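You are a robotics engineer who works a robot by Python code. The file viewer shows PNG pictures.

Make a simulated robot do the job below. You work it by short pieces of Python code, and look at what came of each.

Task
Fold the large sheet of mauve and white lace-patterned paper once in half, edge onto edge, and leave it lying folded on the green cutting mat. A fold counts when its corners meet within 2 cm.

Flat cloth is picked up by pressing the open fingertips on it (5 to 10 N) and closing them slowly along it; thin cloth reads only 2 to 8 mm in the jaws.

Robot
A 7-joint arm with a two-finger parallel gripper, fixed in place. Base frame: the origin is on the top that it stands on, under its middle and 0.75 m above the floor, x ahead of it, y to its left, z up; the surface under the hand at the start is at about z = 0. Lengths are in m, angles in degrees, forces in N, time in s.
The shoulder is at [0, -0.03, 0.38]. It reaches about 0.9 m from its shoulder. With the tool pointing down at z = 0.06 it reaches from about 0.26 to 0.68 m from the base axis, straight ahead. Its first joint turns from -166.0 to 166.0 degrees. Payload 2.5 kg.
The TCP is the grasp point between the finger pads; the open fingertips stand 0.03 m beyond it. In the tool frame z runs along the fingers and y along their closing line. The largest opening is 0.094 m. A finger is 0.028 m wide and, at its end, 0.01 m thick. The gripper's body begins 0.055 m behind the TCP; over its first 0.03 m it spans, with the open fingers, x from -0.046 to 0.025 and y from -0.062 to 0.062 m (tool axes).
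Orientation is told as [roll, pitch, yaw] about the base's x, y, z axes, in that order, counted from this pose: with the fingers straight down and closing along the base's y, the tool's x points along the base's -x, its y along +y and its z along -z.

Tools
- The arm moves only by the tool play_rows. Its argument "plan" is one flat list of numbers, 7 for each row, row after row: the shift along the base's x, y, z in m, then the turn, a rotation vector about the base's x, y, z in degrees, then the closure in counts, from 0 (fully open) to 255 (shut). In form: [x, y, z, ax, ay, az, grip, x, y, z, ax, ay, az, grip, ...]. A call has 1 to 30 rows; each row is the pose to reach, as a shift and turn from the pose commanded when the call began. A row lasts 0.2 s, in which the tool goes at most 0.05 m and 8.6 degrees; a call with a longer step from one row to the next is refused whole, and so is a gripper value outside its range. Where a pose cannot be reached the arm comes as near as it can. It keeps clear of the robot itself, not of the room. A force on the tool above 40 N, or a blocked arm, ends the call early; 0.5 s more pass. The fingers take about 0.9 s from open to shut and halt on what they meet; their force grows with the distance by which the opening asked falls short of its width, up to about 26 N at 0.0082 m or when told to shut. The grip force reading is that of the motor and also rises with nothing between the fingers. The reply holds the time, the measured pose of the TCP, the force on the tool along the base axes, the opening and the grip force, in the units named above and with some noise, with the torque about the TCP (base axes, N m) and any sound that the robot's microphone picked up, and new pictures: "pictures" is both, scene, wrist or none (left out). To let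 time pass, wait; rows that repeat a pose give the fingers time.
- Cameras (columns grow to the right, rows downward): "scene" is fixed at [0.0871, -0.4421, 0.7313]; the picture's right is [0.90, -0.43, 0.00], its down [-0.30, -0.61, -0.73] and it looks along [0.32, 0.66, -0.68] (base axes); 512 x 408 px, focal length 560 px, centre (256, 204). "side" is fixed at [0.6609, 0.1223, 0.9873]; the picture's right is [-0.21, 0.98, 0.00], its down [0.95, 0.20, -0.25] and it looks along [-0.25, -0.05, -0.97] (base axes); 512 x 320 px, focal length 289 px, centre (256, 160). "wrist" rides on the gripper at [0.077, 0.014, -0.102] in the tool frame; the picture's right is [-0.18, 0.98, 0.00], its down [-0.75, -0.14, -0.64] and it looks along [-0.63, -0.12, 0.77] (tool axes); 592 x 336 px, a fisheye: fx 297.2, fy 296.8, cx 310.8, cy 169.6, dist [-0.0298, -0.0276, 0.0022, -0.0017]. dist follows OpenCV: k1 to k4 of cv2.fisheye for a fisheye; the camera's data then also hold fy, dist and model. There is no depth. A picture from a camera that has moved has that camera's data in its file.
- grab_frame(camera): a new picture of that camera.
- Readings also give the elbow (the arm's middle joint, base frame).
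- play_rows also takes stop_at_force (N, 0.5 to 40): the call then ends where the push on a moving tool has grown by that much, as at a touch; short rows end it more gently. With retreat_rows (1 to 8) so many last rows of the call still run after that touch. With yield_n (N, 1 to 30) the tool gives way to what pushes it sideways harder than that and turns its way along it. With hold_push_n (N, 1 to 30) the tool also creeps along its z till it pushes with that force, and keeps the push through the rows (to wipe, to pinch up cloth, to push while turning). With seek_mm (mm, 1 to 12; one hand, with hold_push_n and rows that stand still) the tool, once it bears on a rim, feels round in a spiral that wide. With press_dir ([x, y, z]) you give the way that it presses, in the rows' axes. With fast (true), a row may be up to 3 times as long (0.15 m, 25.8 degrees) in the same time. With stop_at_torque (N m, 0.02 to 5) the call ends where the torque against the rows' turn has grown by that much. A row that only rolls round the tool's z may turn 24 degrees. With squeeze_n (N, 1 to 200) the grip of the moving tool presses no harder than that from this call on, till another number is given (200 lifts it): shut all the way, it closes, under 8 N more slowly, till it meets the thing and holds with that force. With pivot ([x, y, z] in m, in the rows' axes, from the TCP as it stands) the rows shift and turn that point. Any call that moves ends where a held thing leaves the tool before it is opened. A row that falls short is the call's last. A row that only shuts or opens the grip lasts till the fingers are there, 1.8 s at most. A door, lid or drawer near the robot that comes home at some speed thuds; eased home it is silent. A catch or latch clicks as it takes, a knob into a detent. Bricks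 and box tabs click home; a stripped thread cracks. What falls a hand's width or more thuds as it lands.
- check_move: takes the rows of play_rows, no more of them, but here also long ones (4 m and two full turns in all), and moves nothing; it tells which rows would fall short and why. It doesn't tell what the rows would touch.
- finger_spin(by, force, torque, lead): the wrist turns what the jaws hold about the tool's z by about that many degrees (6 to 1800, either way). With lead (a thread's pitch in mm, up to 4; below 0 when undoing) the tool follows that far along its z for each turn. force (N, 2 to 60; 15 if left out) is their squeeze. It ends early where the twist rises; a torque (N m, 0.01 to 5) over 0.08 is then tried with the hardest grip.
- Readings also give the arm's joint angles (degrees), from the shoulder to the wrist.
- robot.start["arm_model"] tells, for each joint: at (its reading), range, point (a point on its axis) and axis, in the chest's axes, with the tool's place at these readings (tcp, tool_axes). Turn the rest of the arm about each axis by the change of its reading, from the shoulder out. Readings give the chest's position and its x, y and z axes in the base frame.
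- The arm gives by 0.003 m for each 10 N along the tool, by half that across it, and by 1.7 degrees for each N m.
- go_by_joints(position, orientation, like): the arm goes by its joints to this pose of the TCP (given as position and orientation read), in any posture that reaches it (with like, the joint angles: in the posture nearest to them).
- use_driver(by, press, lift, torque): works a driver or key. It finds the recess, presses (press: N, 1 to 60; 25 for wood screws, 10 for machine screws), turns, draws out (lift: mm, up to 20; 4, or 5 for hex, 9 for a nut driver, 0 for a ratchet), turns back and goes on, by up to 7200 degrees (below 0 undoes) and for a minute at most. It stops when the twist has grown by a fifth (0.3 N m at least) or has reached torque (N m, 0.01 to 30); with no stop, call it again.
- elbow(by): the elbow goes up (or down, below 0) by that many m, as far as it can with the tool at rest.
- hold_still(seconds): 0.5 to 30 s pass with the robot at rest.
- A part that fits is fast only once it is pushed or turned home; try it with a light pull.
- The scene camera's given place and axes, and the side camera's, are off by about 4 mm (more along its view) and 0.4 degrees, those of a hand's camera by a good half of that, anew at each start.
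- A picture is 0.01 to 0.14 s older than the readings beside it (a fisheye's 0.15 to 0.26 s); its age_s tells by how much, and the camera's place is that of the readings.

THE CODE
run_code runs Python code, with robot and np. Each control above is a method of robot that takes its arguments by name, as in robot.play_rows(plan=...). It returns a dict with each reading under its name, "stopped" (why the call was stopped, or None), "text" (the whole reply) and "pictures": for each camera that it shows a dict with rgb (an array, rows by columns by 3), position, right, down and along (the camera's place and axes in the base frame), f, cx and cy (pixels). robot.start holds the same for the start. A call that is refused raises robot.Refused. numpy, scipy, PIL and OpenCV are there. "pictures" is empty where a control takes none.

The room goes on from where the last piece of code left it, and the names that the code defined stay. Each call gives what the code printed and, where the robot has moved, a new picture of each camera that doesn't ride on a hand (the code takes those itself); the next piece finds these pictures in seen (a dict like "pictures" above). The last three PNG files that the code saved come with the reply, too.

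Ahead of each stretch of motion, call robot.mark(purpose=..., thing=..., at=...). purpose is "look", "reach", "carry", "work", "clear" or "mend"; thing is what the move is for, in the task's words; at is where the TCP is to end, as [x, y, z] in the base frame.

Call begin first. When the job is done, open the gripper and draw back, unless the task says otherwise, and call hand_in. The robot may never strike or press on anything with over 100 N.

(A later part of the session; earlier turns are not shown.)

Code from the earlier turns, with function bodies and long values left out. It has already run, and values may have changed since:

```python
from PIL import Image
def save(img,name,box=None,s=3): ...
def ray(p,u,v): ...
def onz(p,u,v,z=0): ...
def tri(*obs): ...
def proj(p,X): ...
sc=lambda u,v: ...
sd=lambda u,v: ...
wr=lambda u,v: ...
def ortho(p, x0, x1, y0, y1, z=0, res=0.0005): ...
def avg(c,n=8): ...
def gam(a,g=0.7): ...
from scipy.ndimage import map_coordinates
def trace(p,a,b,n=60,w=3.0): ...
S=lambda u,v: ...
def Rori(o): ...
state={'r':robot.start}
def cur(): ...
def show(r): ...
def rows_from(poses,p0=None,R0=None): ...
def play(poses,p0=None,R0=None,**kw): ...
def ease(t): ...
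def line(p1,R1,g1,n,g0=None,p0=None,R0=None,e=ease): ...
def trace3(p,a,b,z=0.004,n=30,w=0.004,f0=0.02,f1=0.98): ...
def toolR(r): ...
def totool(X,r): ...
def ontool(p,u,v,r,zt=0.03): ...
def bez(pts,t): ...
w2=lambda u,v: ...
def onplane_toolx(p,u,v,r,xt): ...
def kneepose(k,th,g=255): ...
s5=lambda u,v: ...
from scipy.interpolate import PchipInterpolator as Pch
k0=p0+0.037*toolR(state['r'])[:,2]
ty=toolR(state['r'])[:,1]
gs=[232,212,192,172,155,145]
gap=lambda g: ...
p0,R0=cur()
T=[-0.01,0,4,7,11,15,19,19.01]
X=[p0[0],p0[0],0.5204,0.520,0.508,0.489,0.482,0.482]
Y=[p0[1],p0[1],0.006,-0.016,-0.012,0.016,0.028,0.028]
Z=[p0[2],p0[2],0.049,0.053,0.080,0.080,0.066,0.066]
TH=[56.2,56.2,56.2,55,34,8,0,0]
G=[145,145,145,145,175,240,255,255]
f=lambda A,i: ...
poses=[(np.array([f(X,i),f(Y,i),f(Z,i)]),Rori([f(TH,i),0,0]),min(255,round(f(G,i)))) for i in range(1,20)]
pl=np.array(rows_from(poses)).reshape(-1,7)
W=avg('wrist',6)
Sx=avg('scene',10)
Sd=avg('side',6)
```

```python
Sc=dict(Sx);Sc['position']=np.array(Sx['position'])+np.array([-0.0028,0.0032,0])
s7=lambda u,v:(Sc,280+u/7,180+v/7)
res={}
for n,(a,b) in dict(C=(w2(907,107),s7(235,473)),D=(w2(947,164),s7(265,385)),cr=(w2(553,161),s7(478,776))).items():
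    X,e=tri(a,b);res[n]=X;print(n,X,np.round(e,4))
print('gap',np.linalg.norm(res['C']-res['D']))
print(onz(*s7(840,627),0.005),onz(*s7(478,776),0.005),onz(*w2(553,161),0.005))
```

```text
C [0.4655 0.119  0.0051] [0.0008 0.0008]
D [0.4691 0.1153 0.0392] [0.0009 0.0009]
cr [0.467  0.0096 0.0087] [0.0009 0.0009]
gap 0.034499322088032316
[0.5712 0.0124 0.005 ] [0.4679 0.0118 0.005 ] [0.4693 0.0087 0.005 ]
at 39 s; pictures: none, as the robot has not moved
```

```python
p0,R0=cur();Rz=Rori([0,0,0])
t1=np.array([0.480,0.0155,0.040])
robot.mark(purpose='work',thing='crease of the lace-patterned paper',at=[0.480,0.0155,0.036])
n=5
r=play([(bez([p0,[t1[0],t1[1],0.06],t1],ease(t)),Rz,255) for t in np.arange(1,n+1)/n])
r=robot.play_rows(plan=[0,0,0,0,0,0,255]*6,hold_push_n=20);state['r']=r;show(r)
W=avg('wrist',6);Sx=avg('scene',10)
save(gam(W['rgb']),'a.png',None,2)
save(gam(Sx['rgb']),'b.png',(280,180,440,320),7)
```

```text
{'clock': 40.6, 'position': [0.4816, 0.0169, 0.0393], 'orientation': [0.0, 0.4, -0.2], 'contact_force': [0.1, -0.5, -1.2], 'wrist_torque': [0.03, 0.02, 0.02], 'finger_gap': 0.0001, 'gripper_force': 21.0, 'stopped': None}
{'clock': 42.0, 'position': [0.4821, 0.0165, 0.0346], 'orientation': [0.0, 0.2, -0.2], 'contact_force': [-3.8, -1.7, 20.5], 'wrist_torque': [0.04, 0.04, 0.02], 'finger_gap': 0.0001, 'gripper_force': 20.2, 'stopped': None}
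at 42 s; pictures: scene, side, a.png, b.png
```

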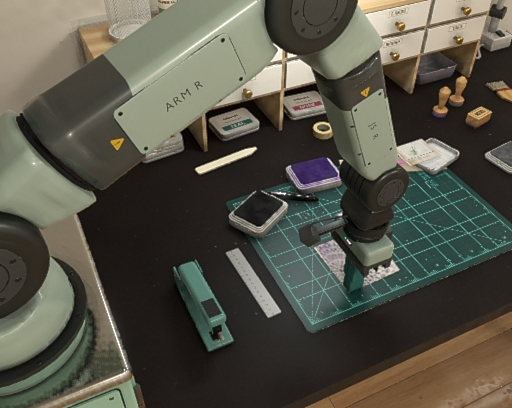

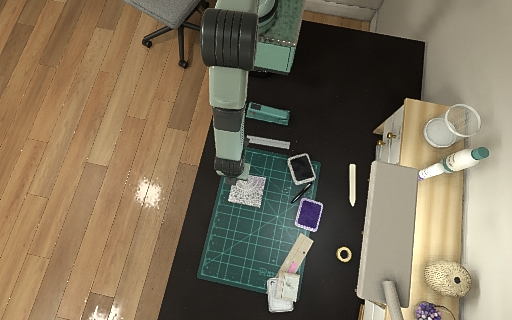

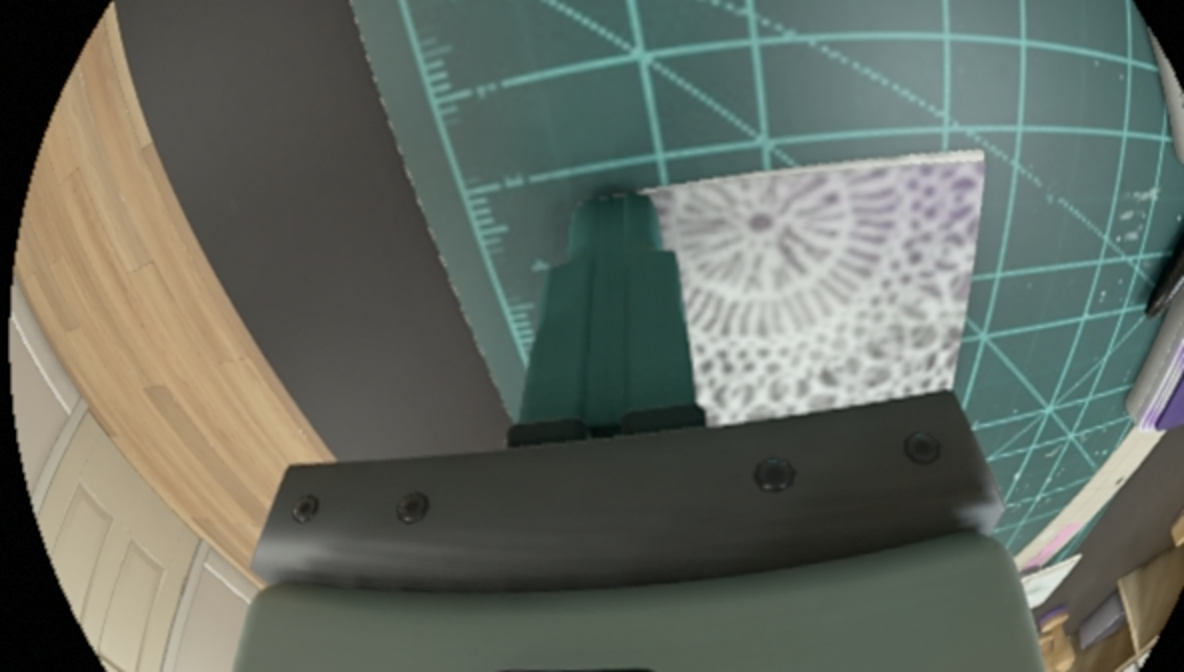

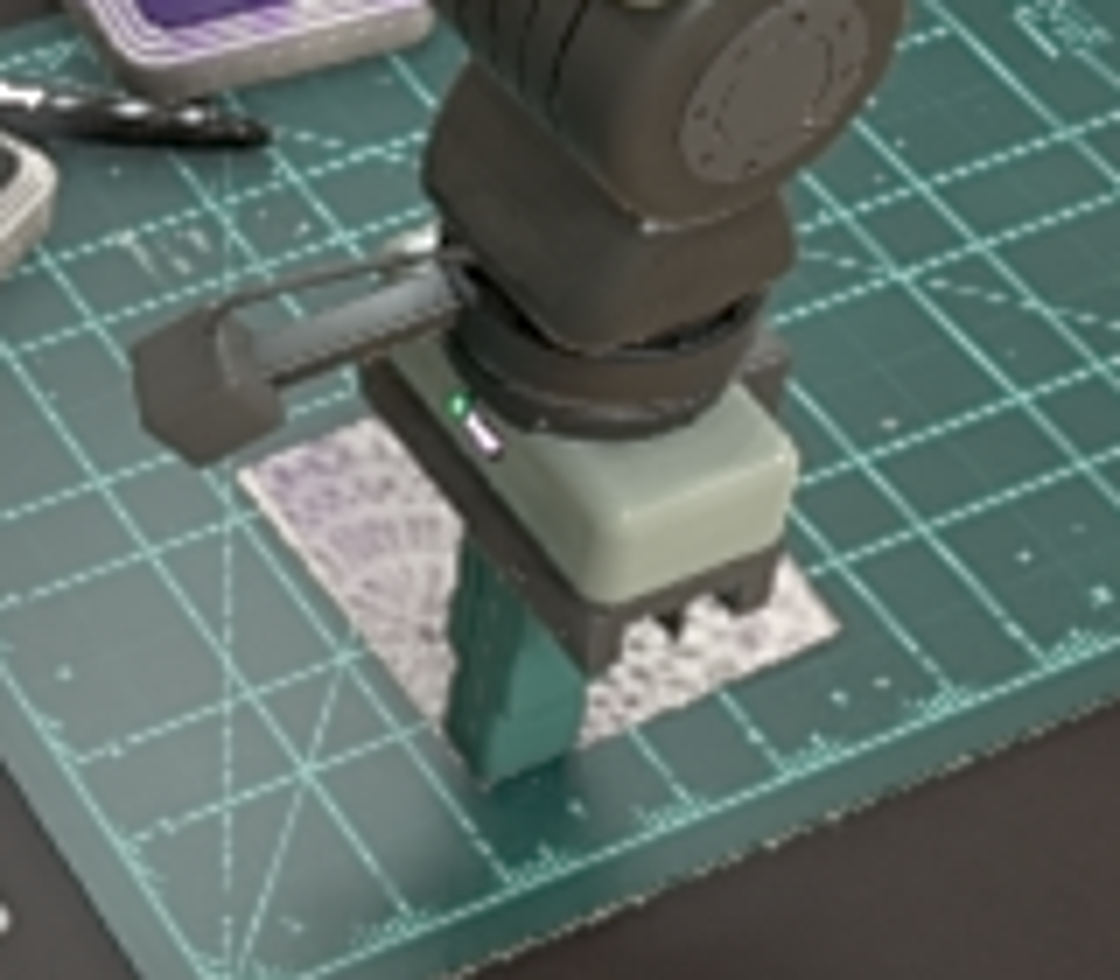

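```python
p0,R0=cur();pc=p0+[-0.0006,-0.0003,-0.006]
t1=np.array([0.519,0.0165,0.054])
robot.mark(purpose='work',thing='crease of the lace-patterned paper',at=[0.519,0.0165,0.035])
n=6
r=play([(bez([pc,pc+[0,0,0.024],t1+[-0.025,0,0.003],t1],ease(t)),Rz,255) for t in np.arange(1,n+1)/n],p0=pc,R0=R0)
W=avg('wrist',6);Sx=avg('scene',10)
save(gam(W['rgb']),'a.png',None,2)
save(gam(Sx['rgb']),'b.png',(280,180,440,320),7)
```

```text
{'clock': 43.5, 'position': [0.52, 0.0153, 0.0513], 'orientation': [0.0, 0.3, 0.4], 'contact_force': [0.9, 0.2, 0.6], 'wrist_torque': [0.0, 0.0, 0.0], 'finger_gap': 0.0001, 'gripper_force': 20.5, 'stopped': None}
at 44 s; pictures: scene, side, a.png, b.png
```

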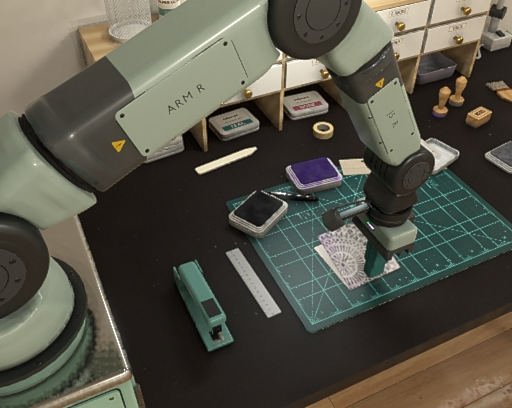

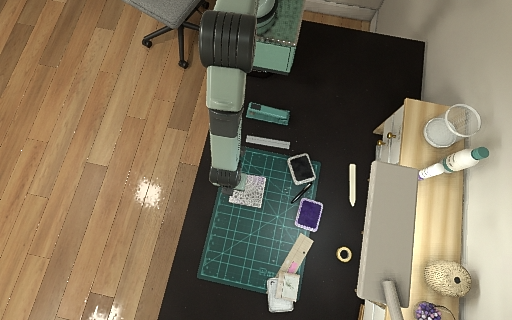

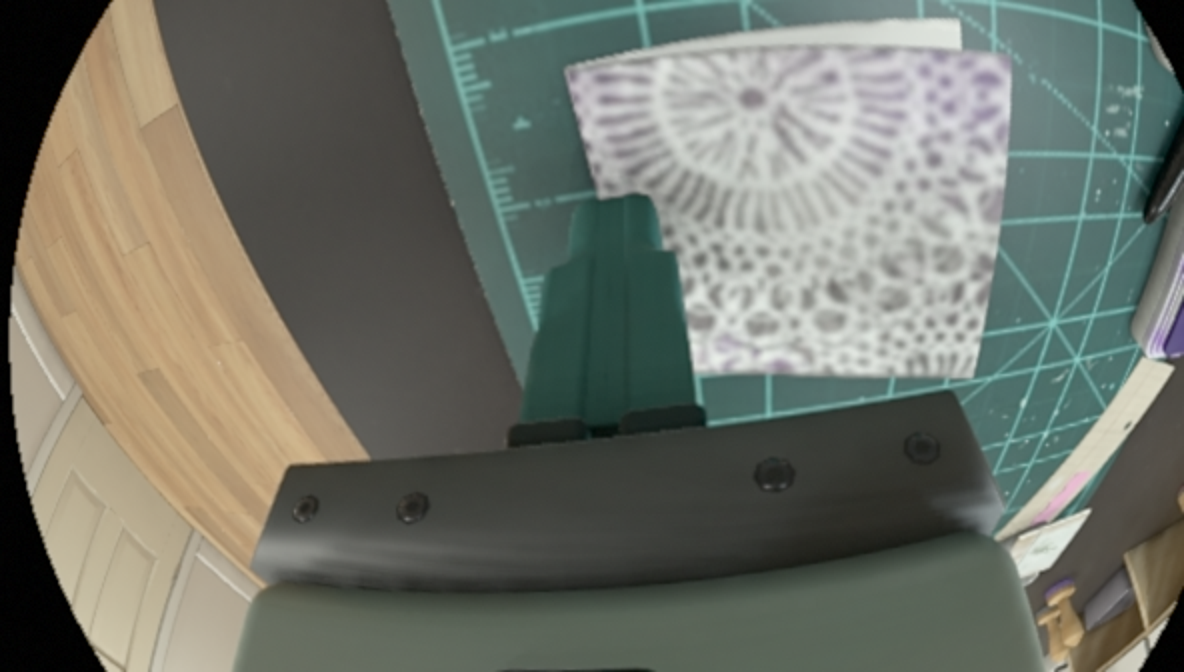

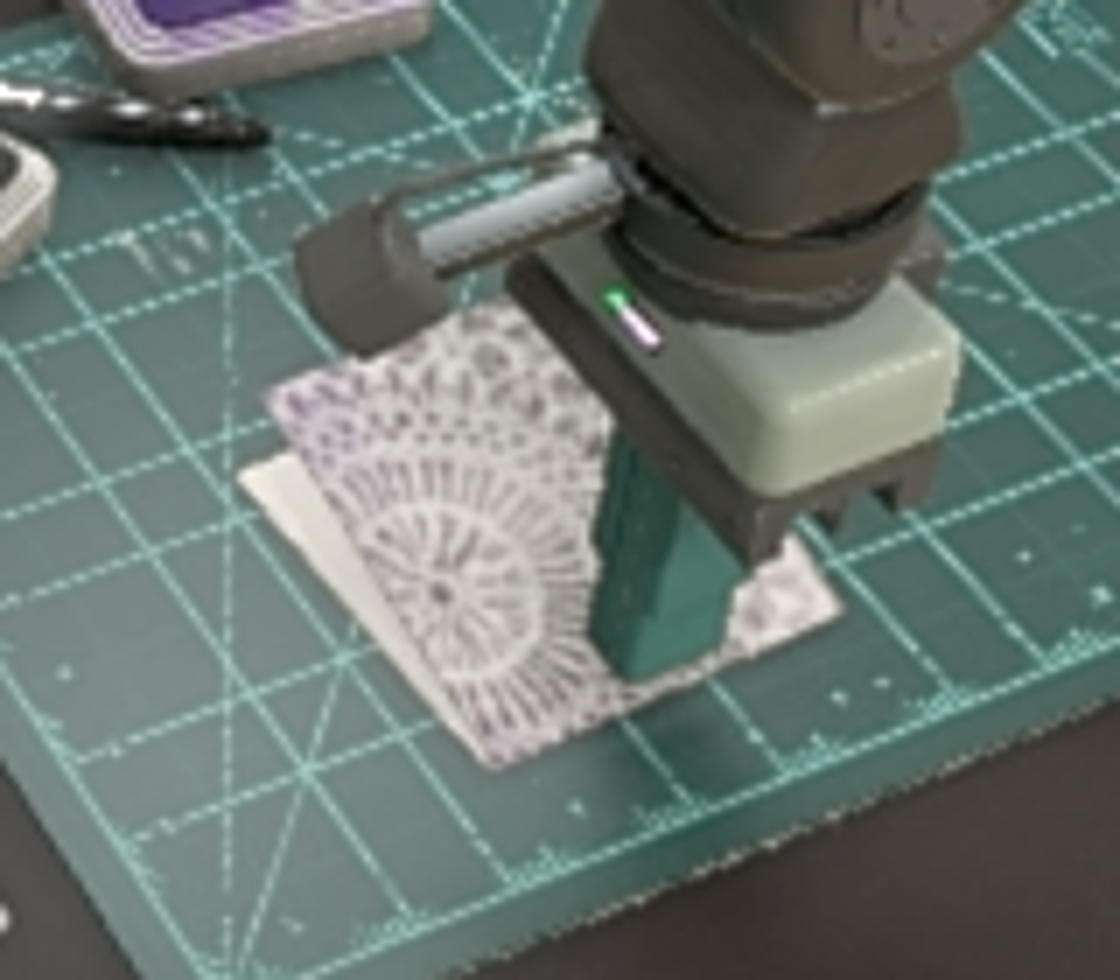

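```python
Sc=dict(Sx);Sc['position']=np.array(Sx['position'])+np.array([-0.0028,0.0032,0])
res={}
for n,(a,b) in dict(C=(w2(960,17),s7(235,473)),D=(w2(1012,56),s7(260,396)),cr=(w2(565,68),s7(490,772))).items():
    X,e=tri(a,b);res[n]=X;print(n,X,np.round(e,4))
print('gap',np.linalg.norm(res['C']-res['D']))
def onx(p,u,v,x):
    o,d=ray(p,u,v);return o+d*(x-o[0])/d[0]
save(gam(Sx['rgb'],1.0),'a.png',(305,225,365,297),15)
save(gam(W['rgb'],1.0),'b.png',(270,0,520,70),5)
```

```text
C [ 0.468   0.1221 -0.0006] [0.0014 0.0014]
D [0.4738 0.1243 0.0233] [0.0008 0.0008]
cr [0.4716 0.0099 0.0072] [0.0016 0.0016]
gap 0.02467429149215395
at 44 s; pictures: a.png, b.png
```

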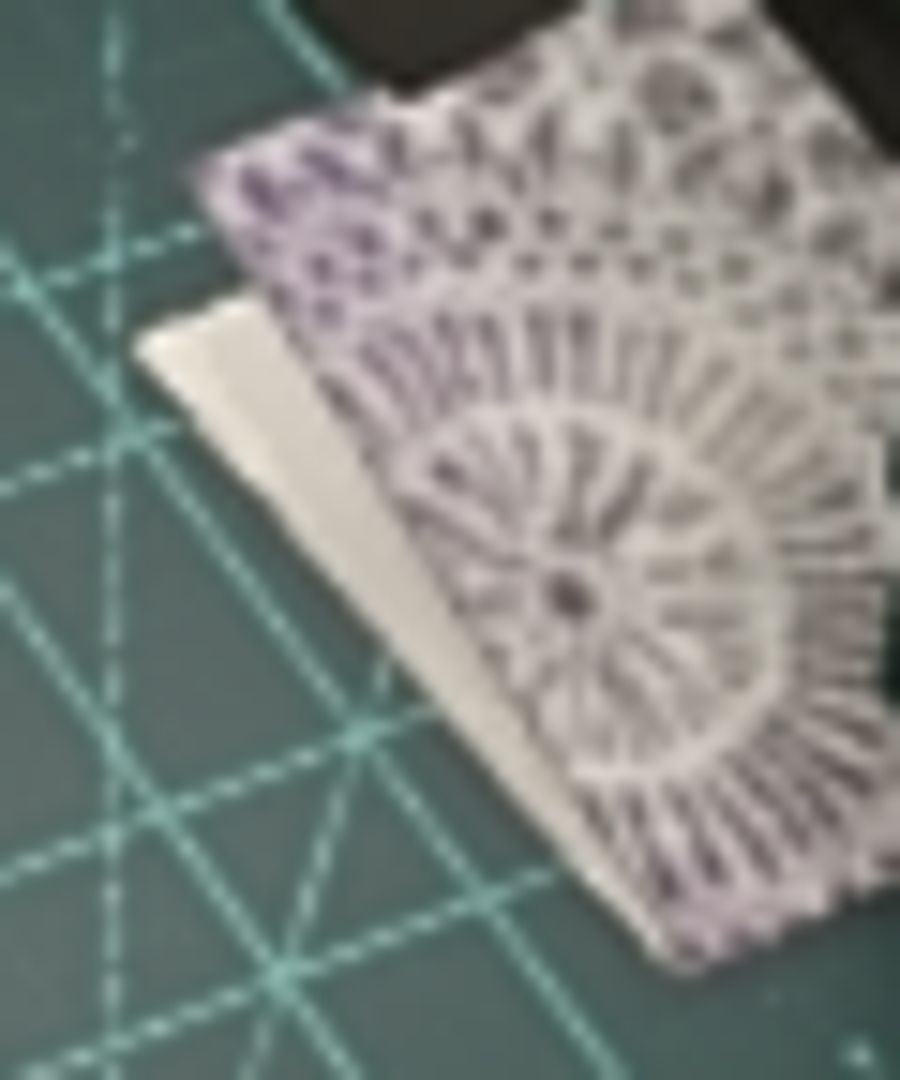

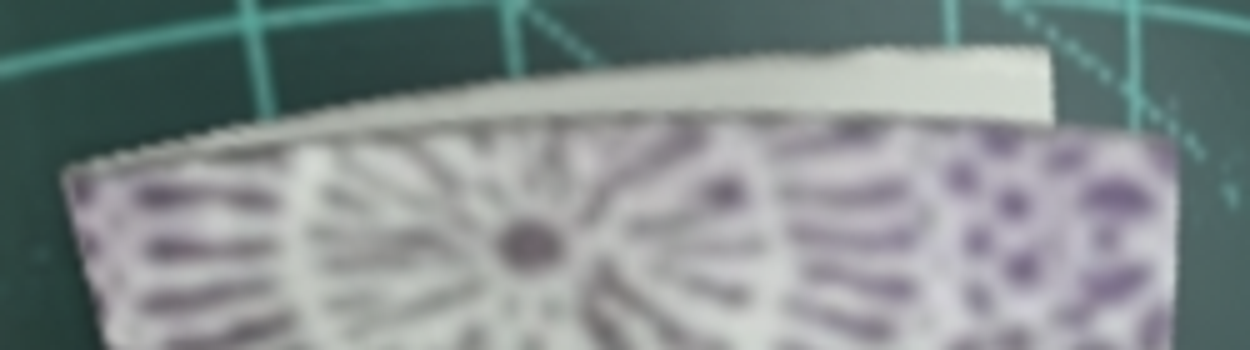

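```python
def press_here(F=28,n=6):
    r=robot.play_rows(plan=[0,0,0,0,0,0,255]*n,hold_push_n=F);state['r']=r;show(r);return r
def cmd_pose():
    p0,R0=cur();return p0-[0,0,0.0003*state['r']['contact_force'][2]],R0
def hop(t1,n=7,h=0.022):
    pc,R0=cmd_pose();t1=np.array(t1,float)
    return play([(bez([pc,pc+[0,0,h+0.01],t1+[0,0,h],t1],ease(t)),Rz,255) for t in np.arange(1,n+1)/n],p0=pc,R0=R0)
robot.mark(purpose='work',thing='crease of the lace-patterned paper',at=[0.519,0.015,0.035])
r=play(line([0.519,0.0145,0.0385],Rz,255,3))
press_here()
robot.mark(purpose='work',thing='crease of the lace-patterned paper',at=[0.556,0.0165,0.035])
hop([0.556,0.016,0.039])
press_here()
W=avg('wrist',6)
save(gam(W['rgb']),'a.png',None,2)
```

```text
{'clock': 44.4, 'position': [0.5186, 0.0163, 0.0393], 'orientation': [-0.2, -0.2, -0.1], 'contact_force': [0.2, -0.7, -1.0], 'wrist_torque': [-0.02, -0.02, 0.0], 'finger_gap': 0.0001, 'gripper_force': 20.9, 'stopped': None}
{'clock': 45.8, 'position': [0.5193, 0.0166, 0.0348], 'orientation': [-0.1, -0.1, -0.1], 'contact_force': [-5.3, -2.1, 27.7], 'wrist_torque': [0.1, 0.26, 0.01], 'finger_gap': 0.0001, 'gripper_force': 19.9, 'stopped': None}
{'clock': 47.7, 'position': [0.5535, 0.0154, 0.0347], 'orientation': [-0.2, -0.2, -0.1], 'contact_force': [0.1, 0.3, -0.1], 'wrist_torque': [0.0, -0.01, -0.01], 'finger_gap': 0.0001, 'gripper_force': 20.2, 'stopped': None}
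{'clock': 49.0, 'position': [0.5536, 0.0161, 0.0331], 'orientation': [0.0, -0.1, -0.1], 'contact_force': [-5.6, -1.6, 27.7], 'wrist_torque': [0.12, 0.26, 0.08], 'finger_gap': 0.0001, 'gripper_force': 20.3, 'stopped': None}
at 49 s; pictures: scene, side, a.png
```

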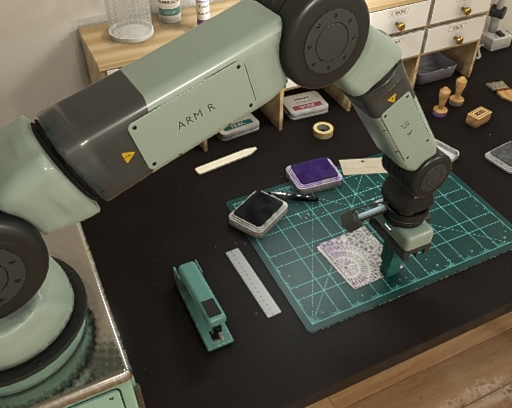

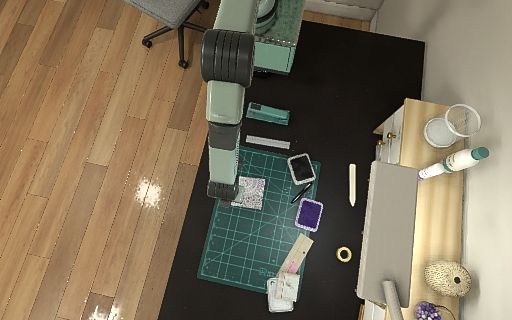

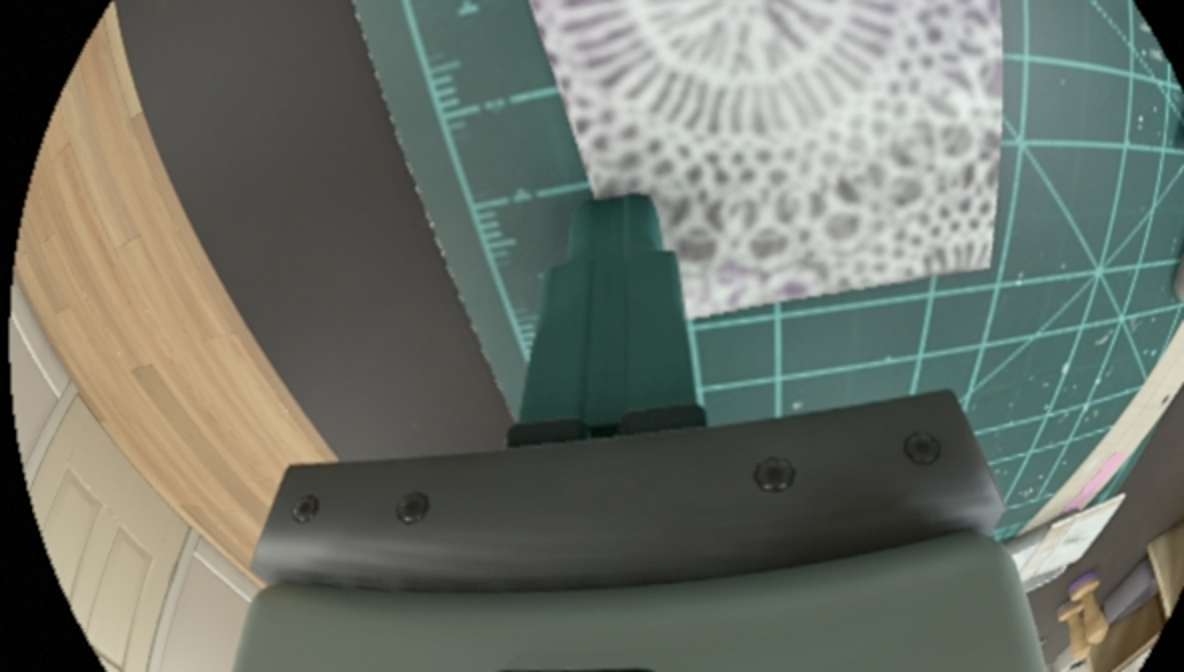

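```python
def cmd_pose():
    p0,R0=cur();F=state['r']['contact_force'];return p0-np.array([0.0004*F[0],0.00015*F[1],0.00044*max(F[2],0)]),R0
pc,R0=cmd_pose();t1=np.array([0.545,0.012,0.072])
robot.mark(purpose='clear',thing='lace-patterned paper',at=[float(x) for x in t1])
n=6
r=play([(bez([pc,pc+[0,0,0.03],t1],ease(t)),Rz,255) for t in np.arange(1,n+1)/n],p0=pc,R0=R0)
W=avg('wrist',6);Sx=avg('scene',10)
save(gam(W['rgb']),'a.png',None,2)
save(gam(Sx['rgb']),'b.png',(280,180,440,320),7)
```

```text
{'clock': 50.5, 'position': [0.5407, 0.0141, 0.0753], 'orientation': [0.0, -0.2, -0.1], 'contact_force': [0.0, -0.9, -0.2], 'wrist_torque': [0.01, -0.02, 0.01], 'finger_gap': 0.0001, 'gripper_force': 20.3, 'stopped': None}
at 51 s; pictures: scene, side, a.png, b.png
```

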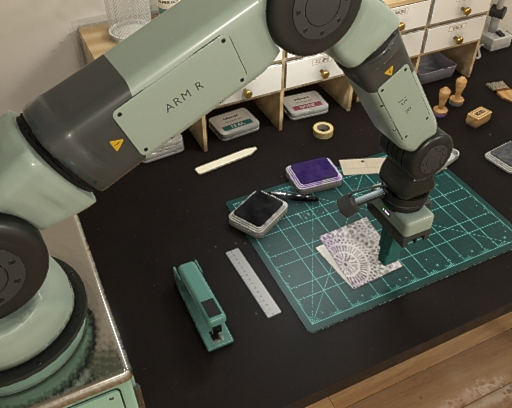

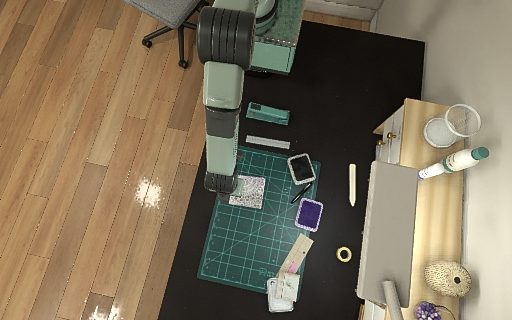

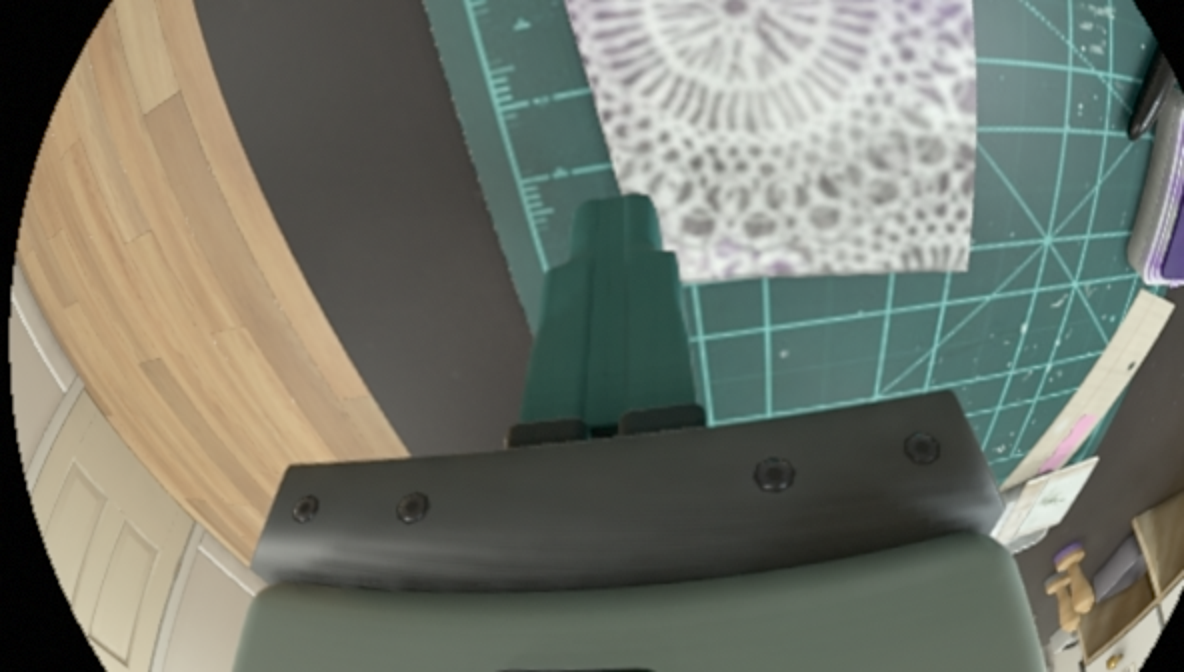

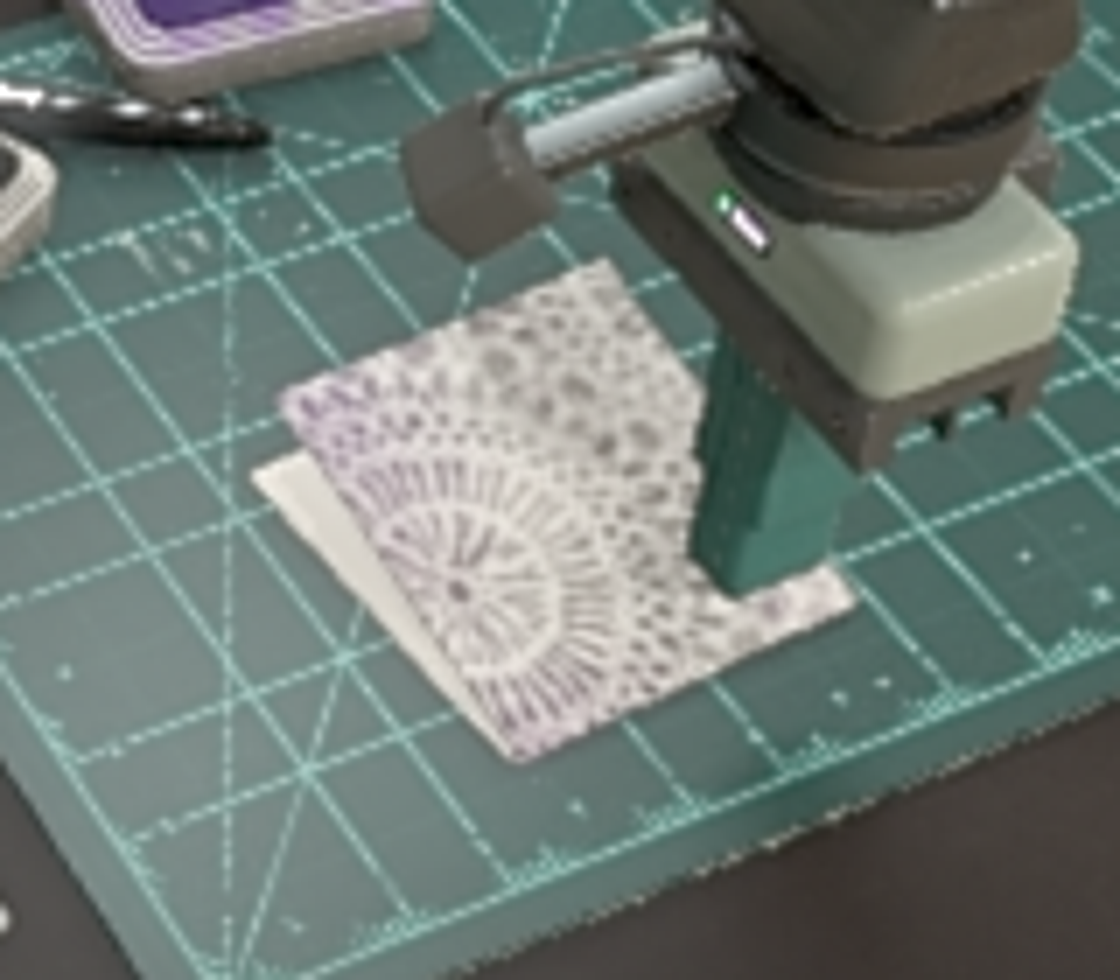

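```python
Sx=avg('scene',24);W=avg('wrist',10);Sd=avg('side',16)
Sc=dict(Sx);Sc['position']=np.array(Sx['position'])+np.array([-0.0028,0.0032,0])
save(Sx['rgb'],'a.png',(308,228,364,296),16)
Image.fromarray(ortho(Sd,0.44,0.62,-0.03,0.16,z=0.004,res=0.0002)).save('b.png')
for n,(u,v) in dict(C=(248,473),cr=(515,765),crfar=(860,602)).items(): print(n,onz(*s7(u,v),0.0033))
print('A',tri(w2(968,270),s7(607,256)))
print('D',onx(*s7(273,397),0.474))
rgb=np.asarray(Sx['rgb'],float)
# lower layer's near edge: red rises from the mat
for v in range(249,289,2):
    us=np.arange(310,356,0.05);pr=map_coordinates(rgb[...,0],[np.full_like(us,v),us-.5],order=3,prefilter=False)
    u=us[np.argmax(pr>(pr[:20].mean()+195)/2)]
    print(v,round(u,2),onx(Sc,u,v+.5,0.4735))
```

```text
C [0.4686 0.1193 0.0033]
cr [0.4784 0.0119 0.0033]
crfar [0.5815 0.0179 0.0033]
A (array([0.5673, 0.1152, 0.0413]), [5.558113592406472e-05, 5.558113592410375e-05])
D [0.474  0.1198 0.028 ]
249 316.8 [ 0.4735  0.1215 -0.0062]
251 318.5 [ 0.4735  0.1156 -0.0056]
253 320.4 [ 0.4735  0.1092 -0.0044]
255 322.25 [ 0.4735  0.103  -0.0034]
257 324.05 [ 0.4735  0.097  -0.0026]
259 326.05 [ 0.4735  0.0905 -0.0012]
261 327.8 [ 0.4735  0.0847 -0.0005]
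263 329.4 [ 0.4735  0.0794 -0.0003]
265 331.4 [0.4735 0.0731 0.0011]
267 333.25 [0.4735 0.0672 0.0021]
269 335.0 [0.4735 0.0617 0.0027]
271 336.85 [0.4735 0.0559 0.0037]
273 338.5 [0.4735 0.0507 0.004 ]
275 340.35 [0.4735 0.0451 0.0049]
277 342.0 [0.4735 0.04   0.0053]
279 344.0 [0.4735 0.034  0.0066]
281 346.05 [0.4735 0.028  0.0081]
283 347.8 [0.4735 0.0228 0.0087]
285 350.0 [0.4735 0.0166 0.0105]
287 351.9 [0.4735 0.0111 0.0115]
at 51 s; pictures: a.png, b.png
```

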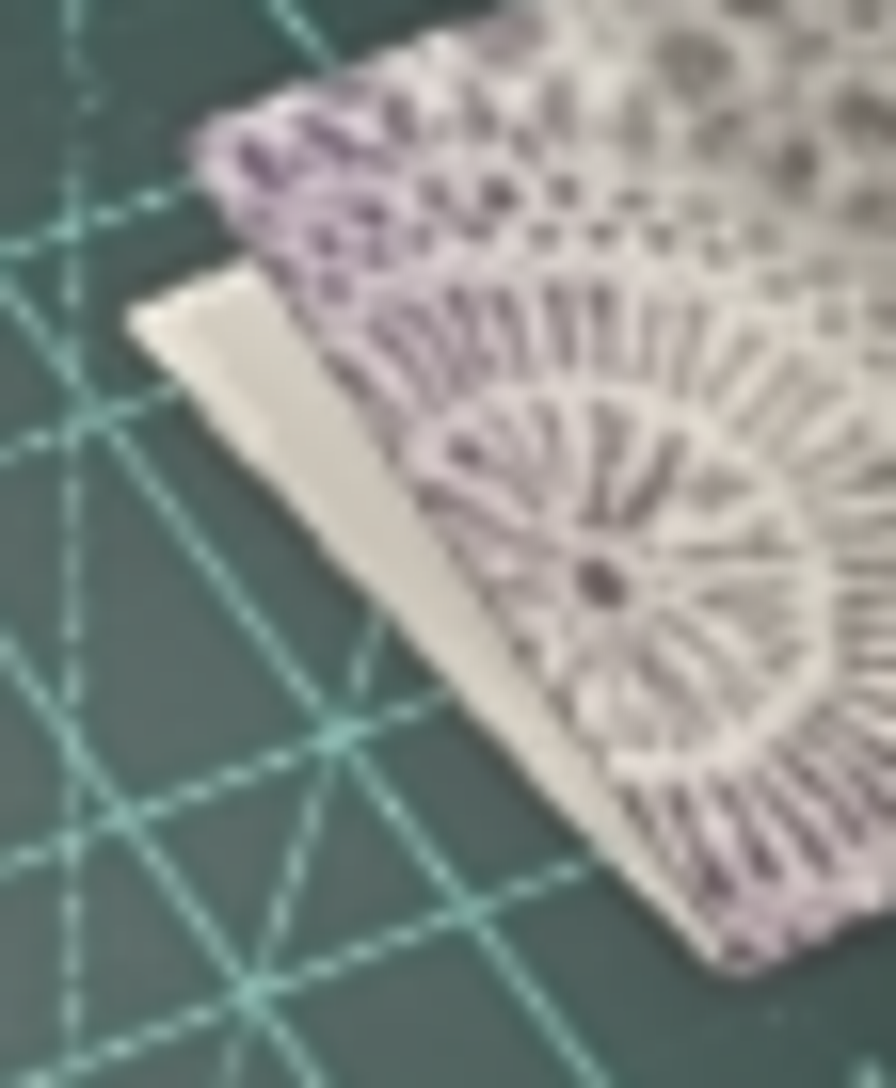

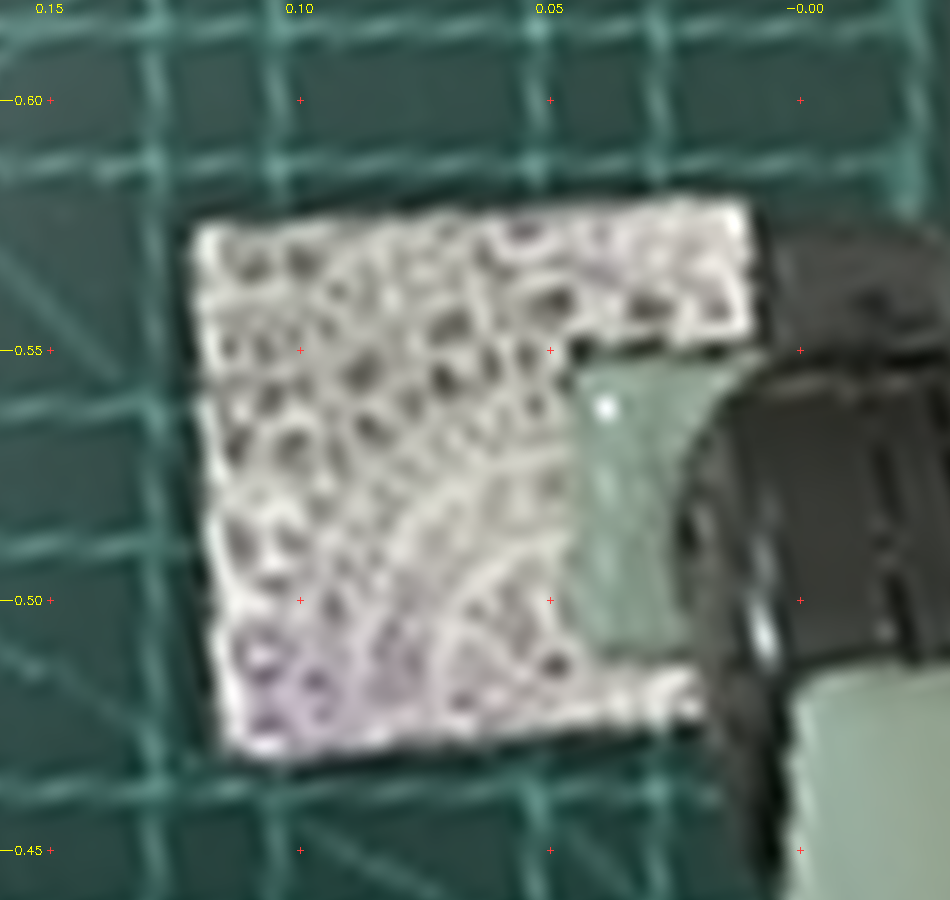

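```python
r=state['r']
rgbw=np.asarray(W['rgb'],float)
# sheet yaw from the lower layer's near edge (on the mat)
Cn=onz(*s7(248,473),0.0033);Kn=onz(*s7(512,762),0.0033);Kf=onz(*s7(860,602),0.0033)
print(Cn,Kn,Kf,np.degrees(np.arctan2(Kf[1]-Kn[1],Kf[0]-Kn[0])),np.degrees(np.arctan2(Kn[0]-Cn[0],Cn[1]-Kn[1])))
def onpl(p,u,v,P0,nrm):
    o,d=ray(p,u,v);return o+d*((P0-o)@nrm)/(d@nrm)
ya=np.radians(4.0);ex=np.array([np.cos(ya),np.sin(ya),0]);ey=np.array([-np.sin(ya),np.cos(ya),0])
print('far edge of top layer, wrist')
for u in range(346,484,8):
    vs=np.arange(128,150,0.05);pr=sum(map_coordinates(rgbw[...,0],[vs-.5,np.full_like(vs,u+k)],order=3,prefilter=False) for k in (-2,-1,0,1,2))
    v=vs[np.argmin(np.gradient(pr))];X=onpl(W,u+.5,v,Kf-0.002*ex,ex);print(u,round(v,1),round((X-Kf)@ey,4),round(X[2],4))
print('near edge of top layer, scene')
for v in range(239,287,3):
    uc=308+(185+(v+.5-228)*16*545/825-140*545/825)/16
    us=np.arange(uc-2.5,uc+2.5,0.05)
    ch=rgb[...,0] if v<244 else -rgb[...,1]
    pr=map_coordinates(ch,[np.full_like(us,v),us-.5],order=3,prefilter=False)
    u=us[np.argmax(np.gradient(pr))];X=onpl(Sc,u,v+.5,Cn+0.001*ex,ex);print(v,round(u,2),round((X-Kn)@ey,4),round(X[2],4))
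```

```text
[0.4686 0.1193 0.0033] [0.4782 0.0129 0.0033] [0.5815 0.0179 0.0033] 2.725432442587011 5.156729700822551
far edge of top layer, wrist
346 141.6 0.0109 0.0126
354 141.7 0.0162 0.0145
362 140.6 0.0216 0.0151
370 139.3 0.027 0.0155
378 138.8 0.0323 0.0167
386 138.2 0.0375 0.0178
394 138.2 0.0426 0.0196
402 137.5 0.0479 0.0205
410 137.6 0.0529 0.0223
418 137.6 0.058 0.0239
426 137.0 0.0632 0.025
434 136.8 0.0684 0.0265
442 136.5 0.0737 0.0278
450 135.8 0.0791 0.0287
458 135.5 0.0845 0.03
466 135.6 0.0898 0.0317
474 135.7 0.0952 0.0334
482 135.8 0.1006 0.0351
near edge of top layer, scene
239 320.88 0.0956 0.0337
242 322.36 0.0907 0.0307
245 324.69 0.0836 0.0298
248 326.17 0.0788 0.0269
251 328.71 0.0713 0.0265
254 330.69 0.0652 0.0248
257 331.92 0.0611 0.0212
260 334.1 0.0546 0.02
263 336.08 0.0486 0.0184
266 338.02 0.0428 0.0166
269 339.9 0.0372 0.0147
272 342.43 0.03 0.0144
275 344.66 0.0236 0.0133
278 346.84 0.0173 0.0122
281 351.07 0.0065 0.016
284 351.11 0.0052 0.0097
at 51 s; pictures: none, as the robot has not moved
```

```python
p0,R0=cur()
T=[-0.01,0,4,7,10,12,14,22,27,27.01]
X=[p0[0],p0[0],0.531,0.524,0.524,0.524,0.524,0.524,0.524,0.524]
Y=[p0[1],p0[1],0.085,0.142,0.148,0.138,0.118,0.000,-0.030,-0.030]
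Z=[p0[2],p0[2],0.088,0.080,0.050,0.045,0.045,0.044,0.043,0.043]
poses=[(np.array([f(X,i),f(Y,i),f(Z,i)]),Rz,255) for i in range(1,28)]
pl=np.array(rows_from(poses)).reshape(-1,7);print(np.abs(np.diff(np.vstack([np.zeros(7),pl]),axis=0)).max(0))
def tippose(tip,th,g):
    t=np.radians(th);return (np.array(tip,float)-0.03*np.array([0,np.sin(t),-np.cos(t)]),Rori([th,0,0]),g)
chk=robot.check_move(plan=rows_from([poses[-1],tippose([0.524,-0.12,0.07],35,150),tippose([0.524,-0.18,0.02],75,150),tippose([0.524,-0.124,0.006],75,150)]));print(chk['text'])
if 'every row' in chk['text']:
    robot.mark(purpose='mend',thing='lace-patterned paper',at=[float(x) for x in poses[-1][0]])
    r=play(poses)
    W=avg('wrist',6);Sx=avg('scene',10);Sd=avg('side',6)
    save(gam(W['rgb']),'a.png',None,2)
    save(gam(Sx['rgb']),'b.png',(340,240,500,380),7)
```

```text
[  0.0032   0.0232   0.0127   0.0002   0.2      0.1    255.    ]
would fall short: row 3, 4 (row 3: the arm is stretched; short by 0.015 m and 6.0 degrees; another posture of the arm reaches the last pose)
at 51 s; pictures: scene, side
```

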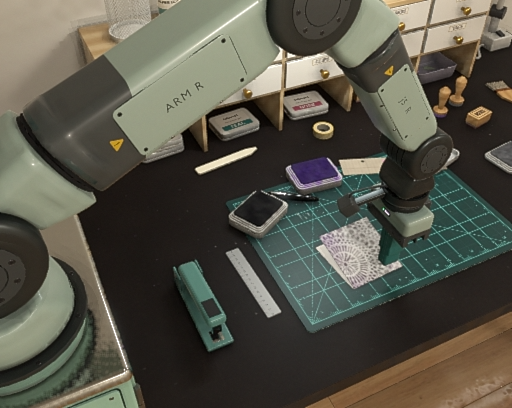

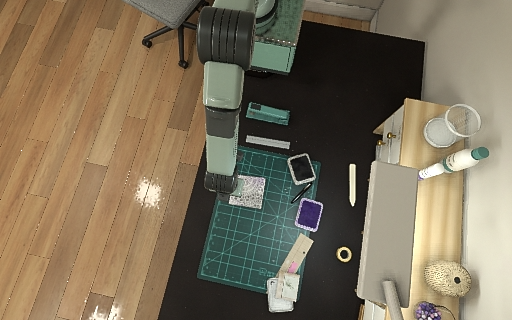

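```python
for x in (0.524,0.49,0.46):
    for th in (55,60,65,70,75):
        seq=[poses[-1],tippose([x,-0.09,0.07],20,150),tippose([x,-0.14,0.06],40,150),tippose([x,-0.172,0.03],th,150),tippose([x,-0.15,0.012],th,150),tippose([x,-0.124,0.004],th,150)]
        print(x,th,robot.check_move(plan=rows_from(seq))['text'])
```

```text
0.524 55 every row is in reach
0.524 60 every row is in reach
0.524 65 every row is in reach
0.524 70 every row is in reach
0.524 75 would fall short: row 4, 5 (row 4: the arm is stretched; short by 0.007 m and 4.0 degrees; another posture of the arm reaches the last pose)
0.49 55 every row is in reach
0.49 60 every row is in reach
0.49 65 every row is in reach
0.49 70 every row is in reach
0.49 75 every row is in reach
0.46 55 every row is in reach
0.46 60 every row is in reach
0.46 65 every row is in reach
0.46 70 every row is in reach
0.46 75 every row is in reach
at 51 s; pictures: scene, side
```

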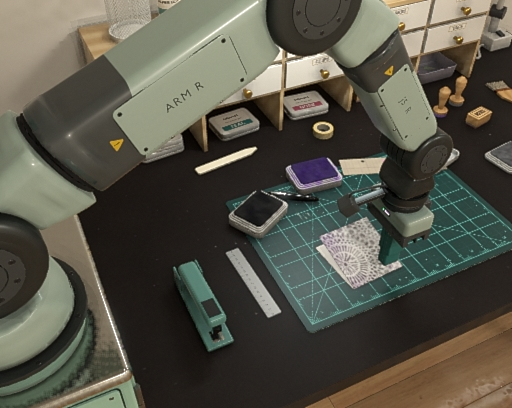

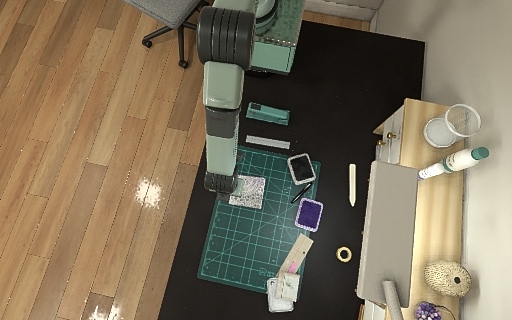

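```python
robot.mark(purpose='mend',thing='lace-patterned paper',at=[float(x) for x in poses[-1][0]])
r=play(poses)
W=avg('wrist',6);Sx=avg('scene',10);Sd=avg('side',6)
save(gam(W['rgb']),'a.png',None,2)
save(gam(Sx['rgb']),'b.png',(340,240,500,380),7)
Image.fromarray(gam(ortho(W,0.44,0.62,-0.2,0.03,z=0.0015,res=0.00025)).astype(np.uint8)).save('c.png')
```

```text
{'clock': 56.2, 'position': [0.525, -0.0348, 0.0405], 'orientation': [0.0, -0.1, -0.1], 'contact_force': [0.3, -0.7, 0.2], 'wrist_torque': [0.0, 0.03, 0.02], 'finger_gap': 0.0001, 'gripper_force': 20.3, 'stopped': None}
at 56 s; pictures: scene, side, a.png, b.png, c.png
```

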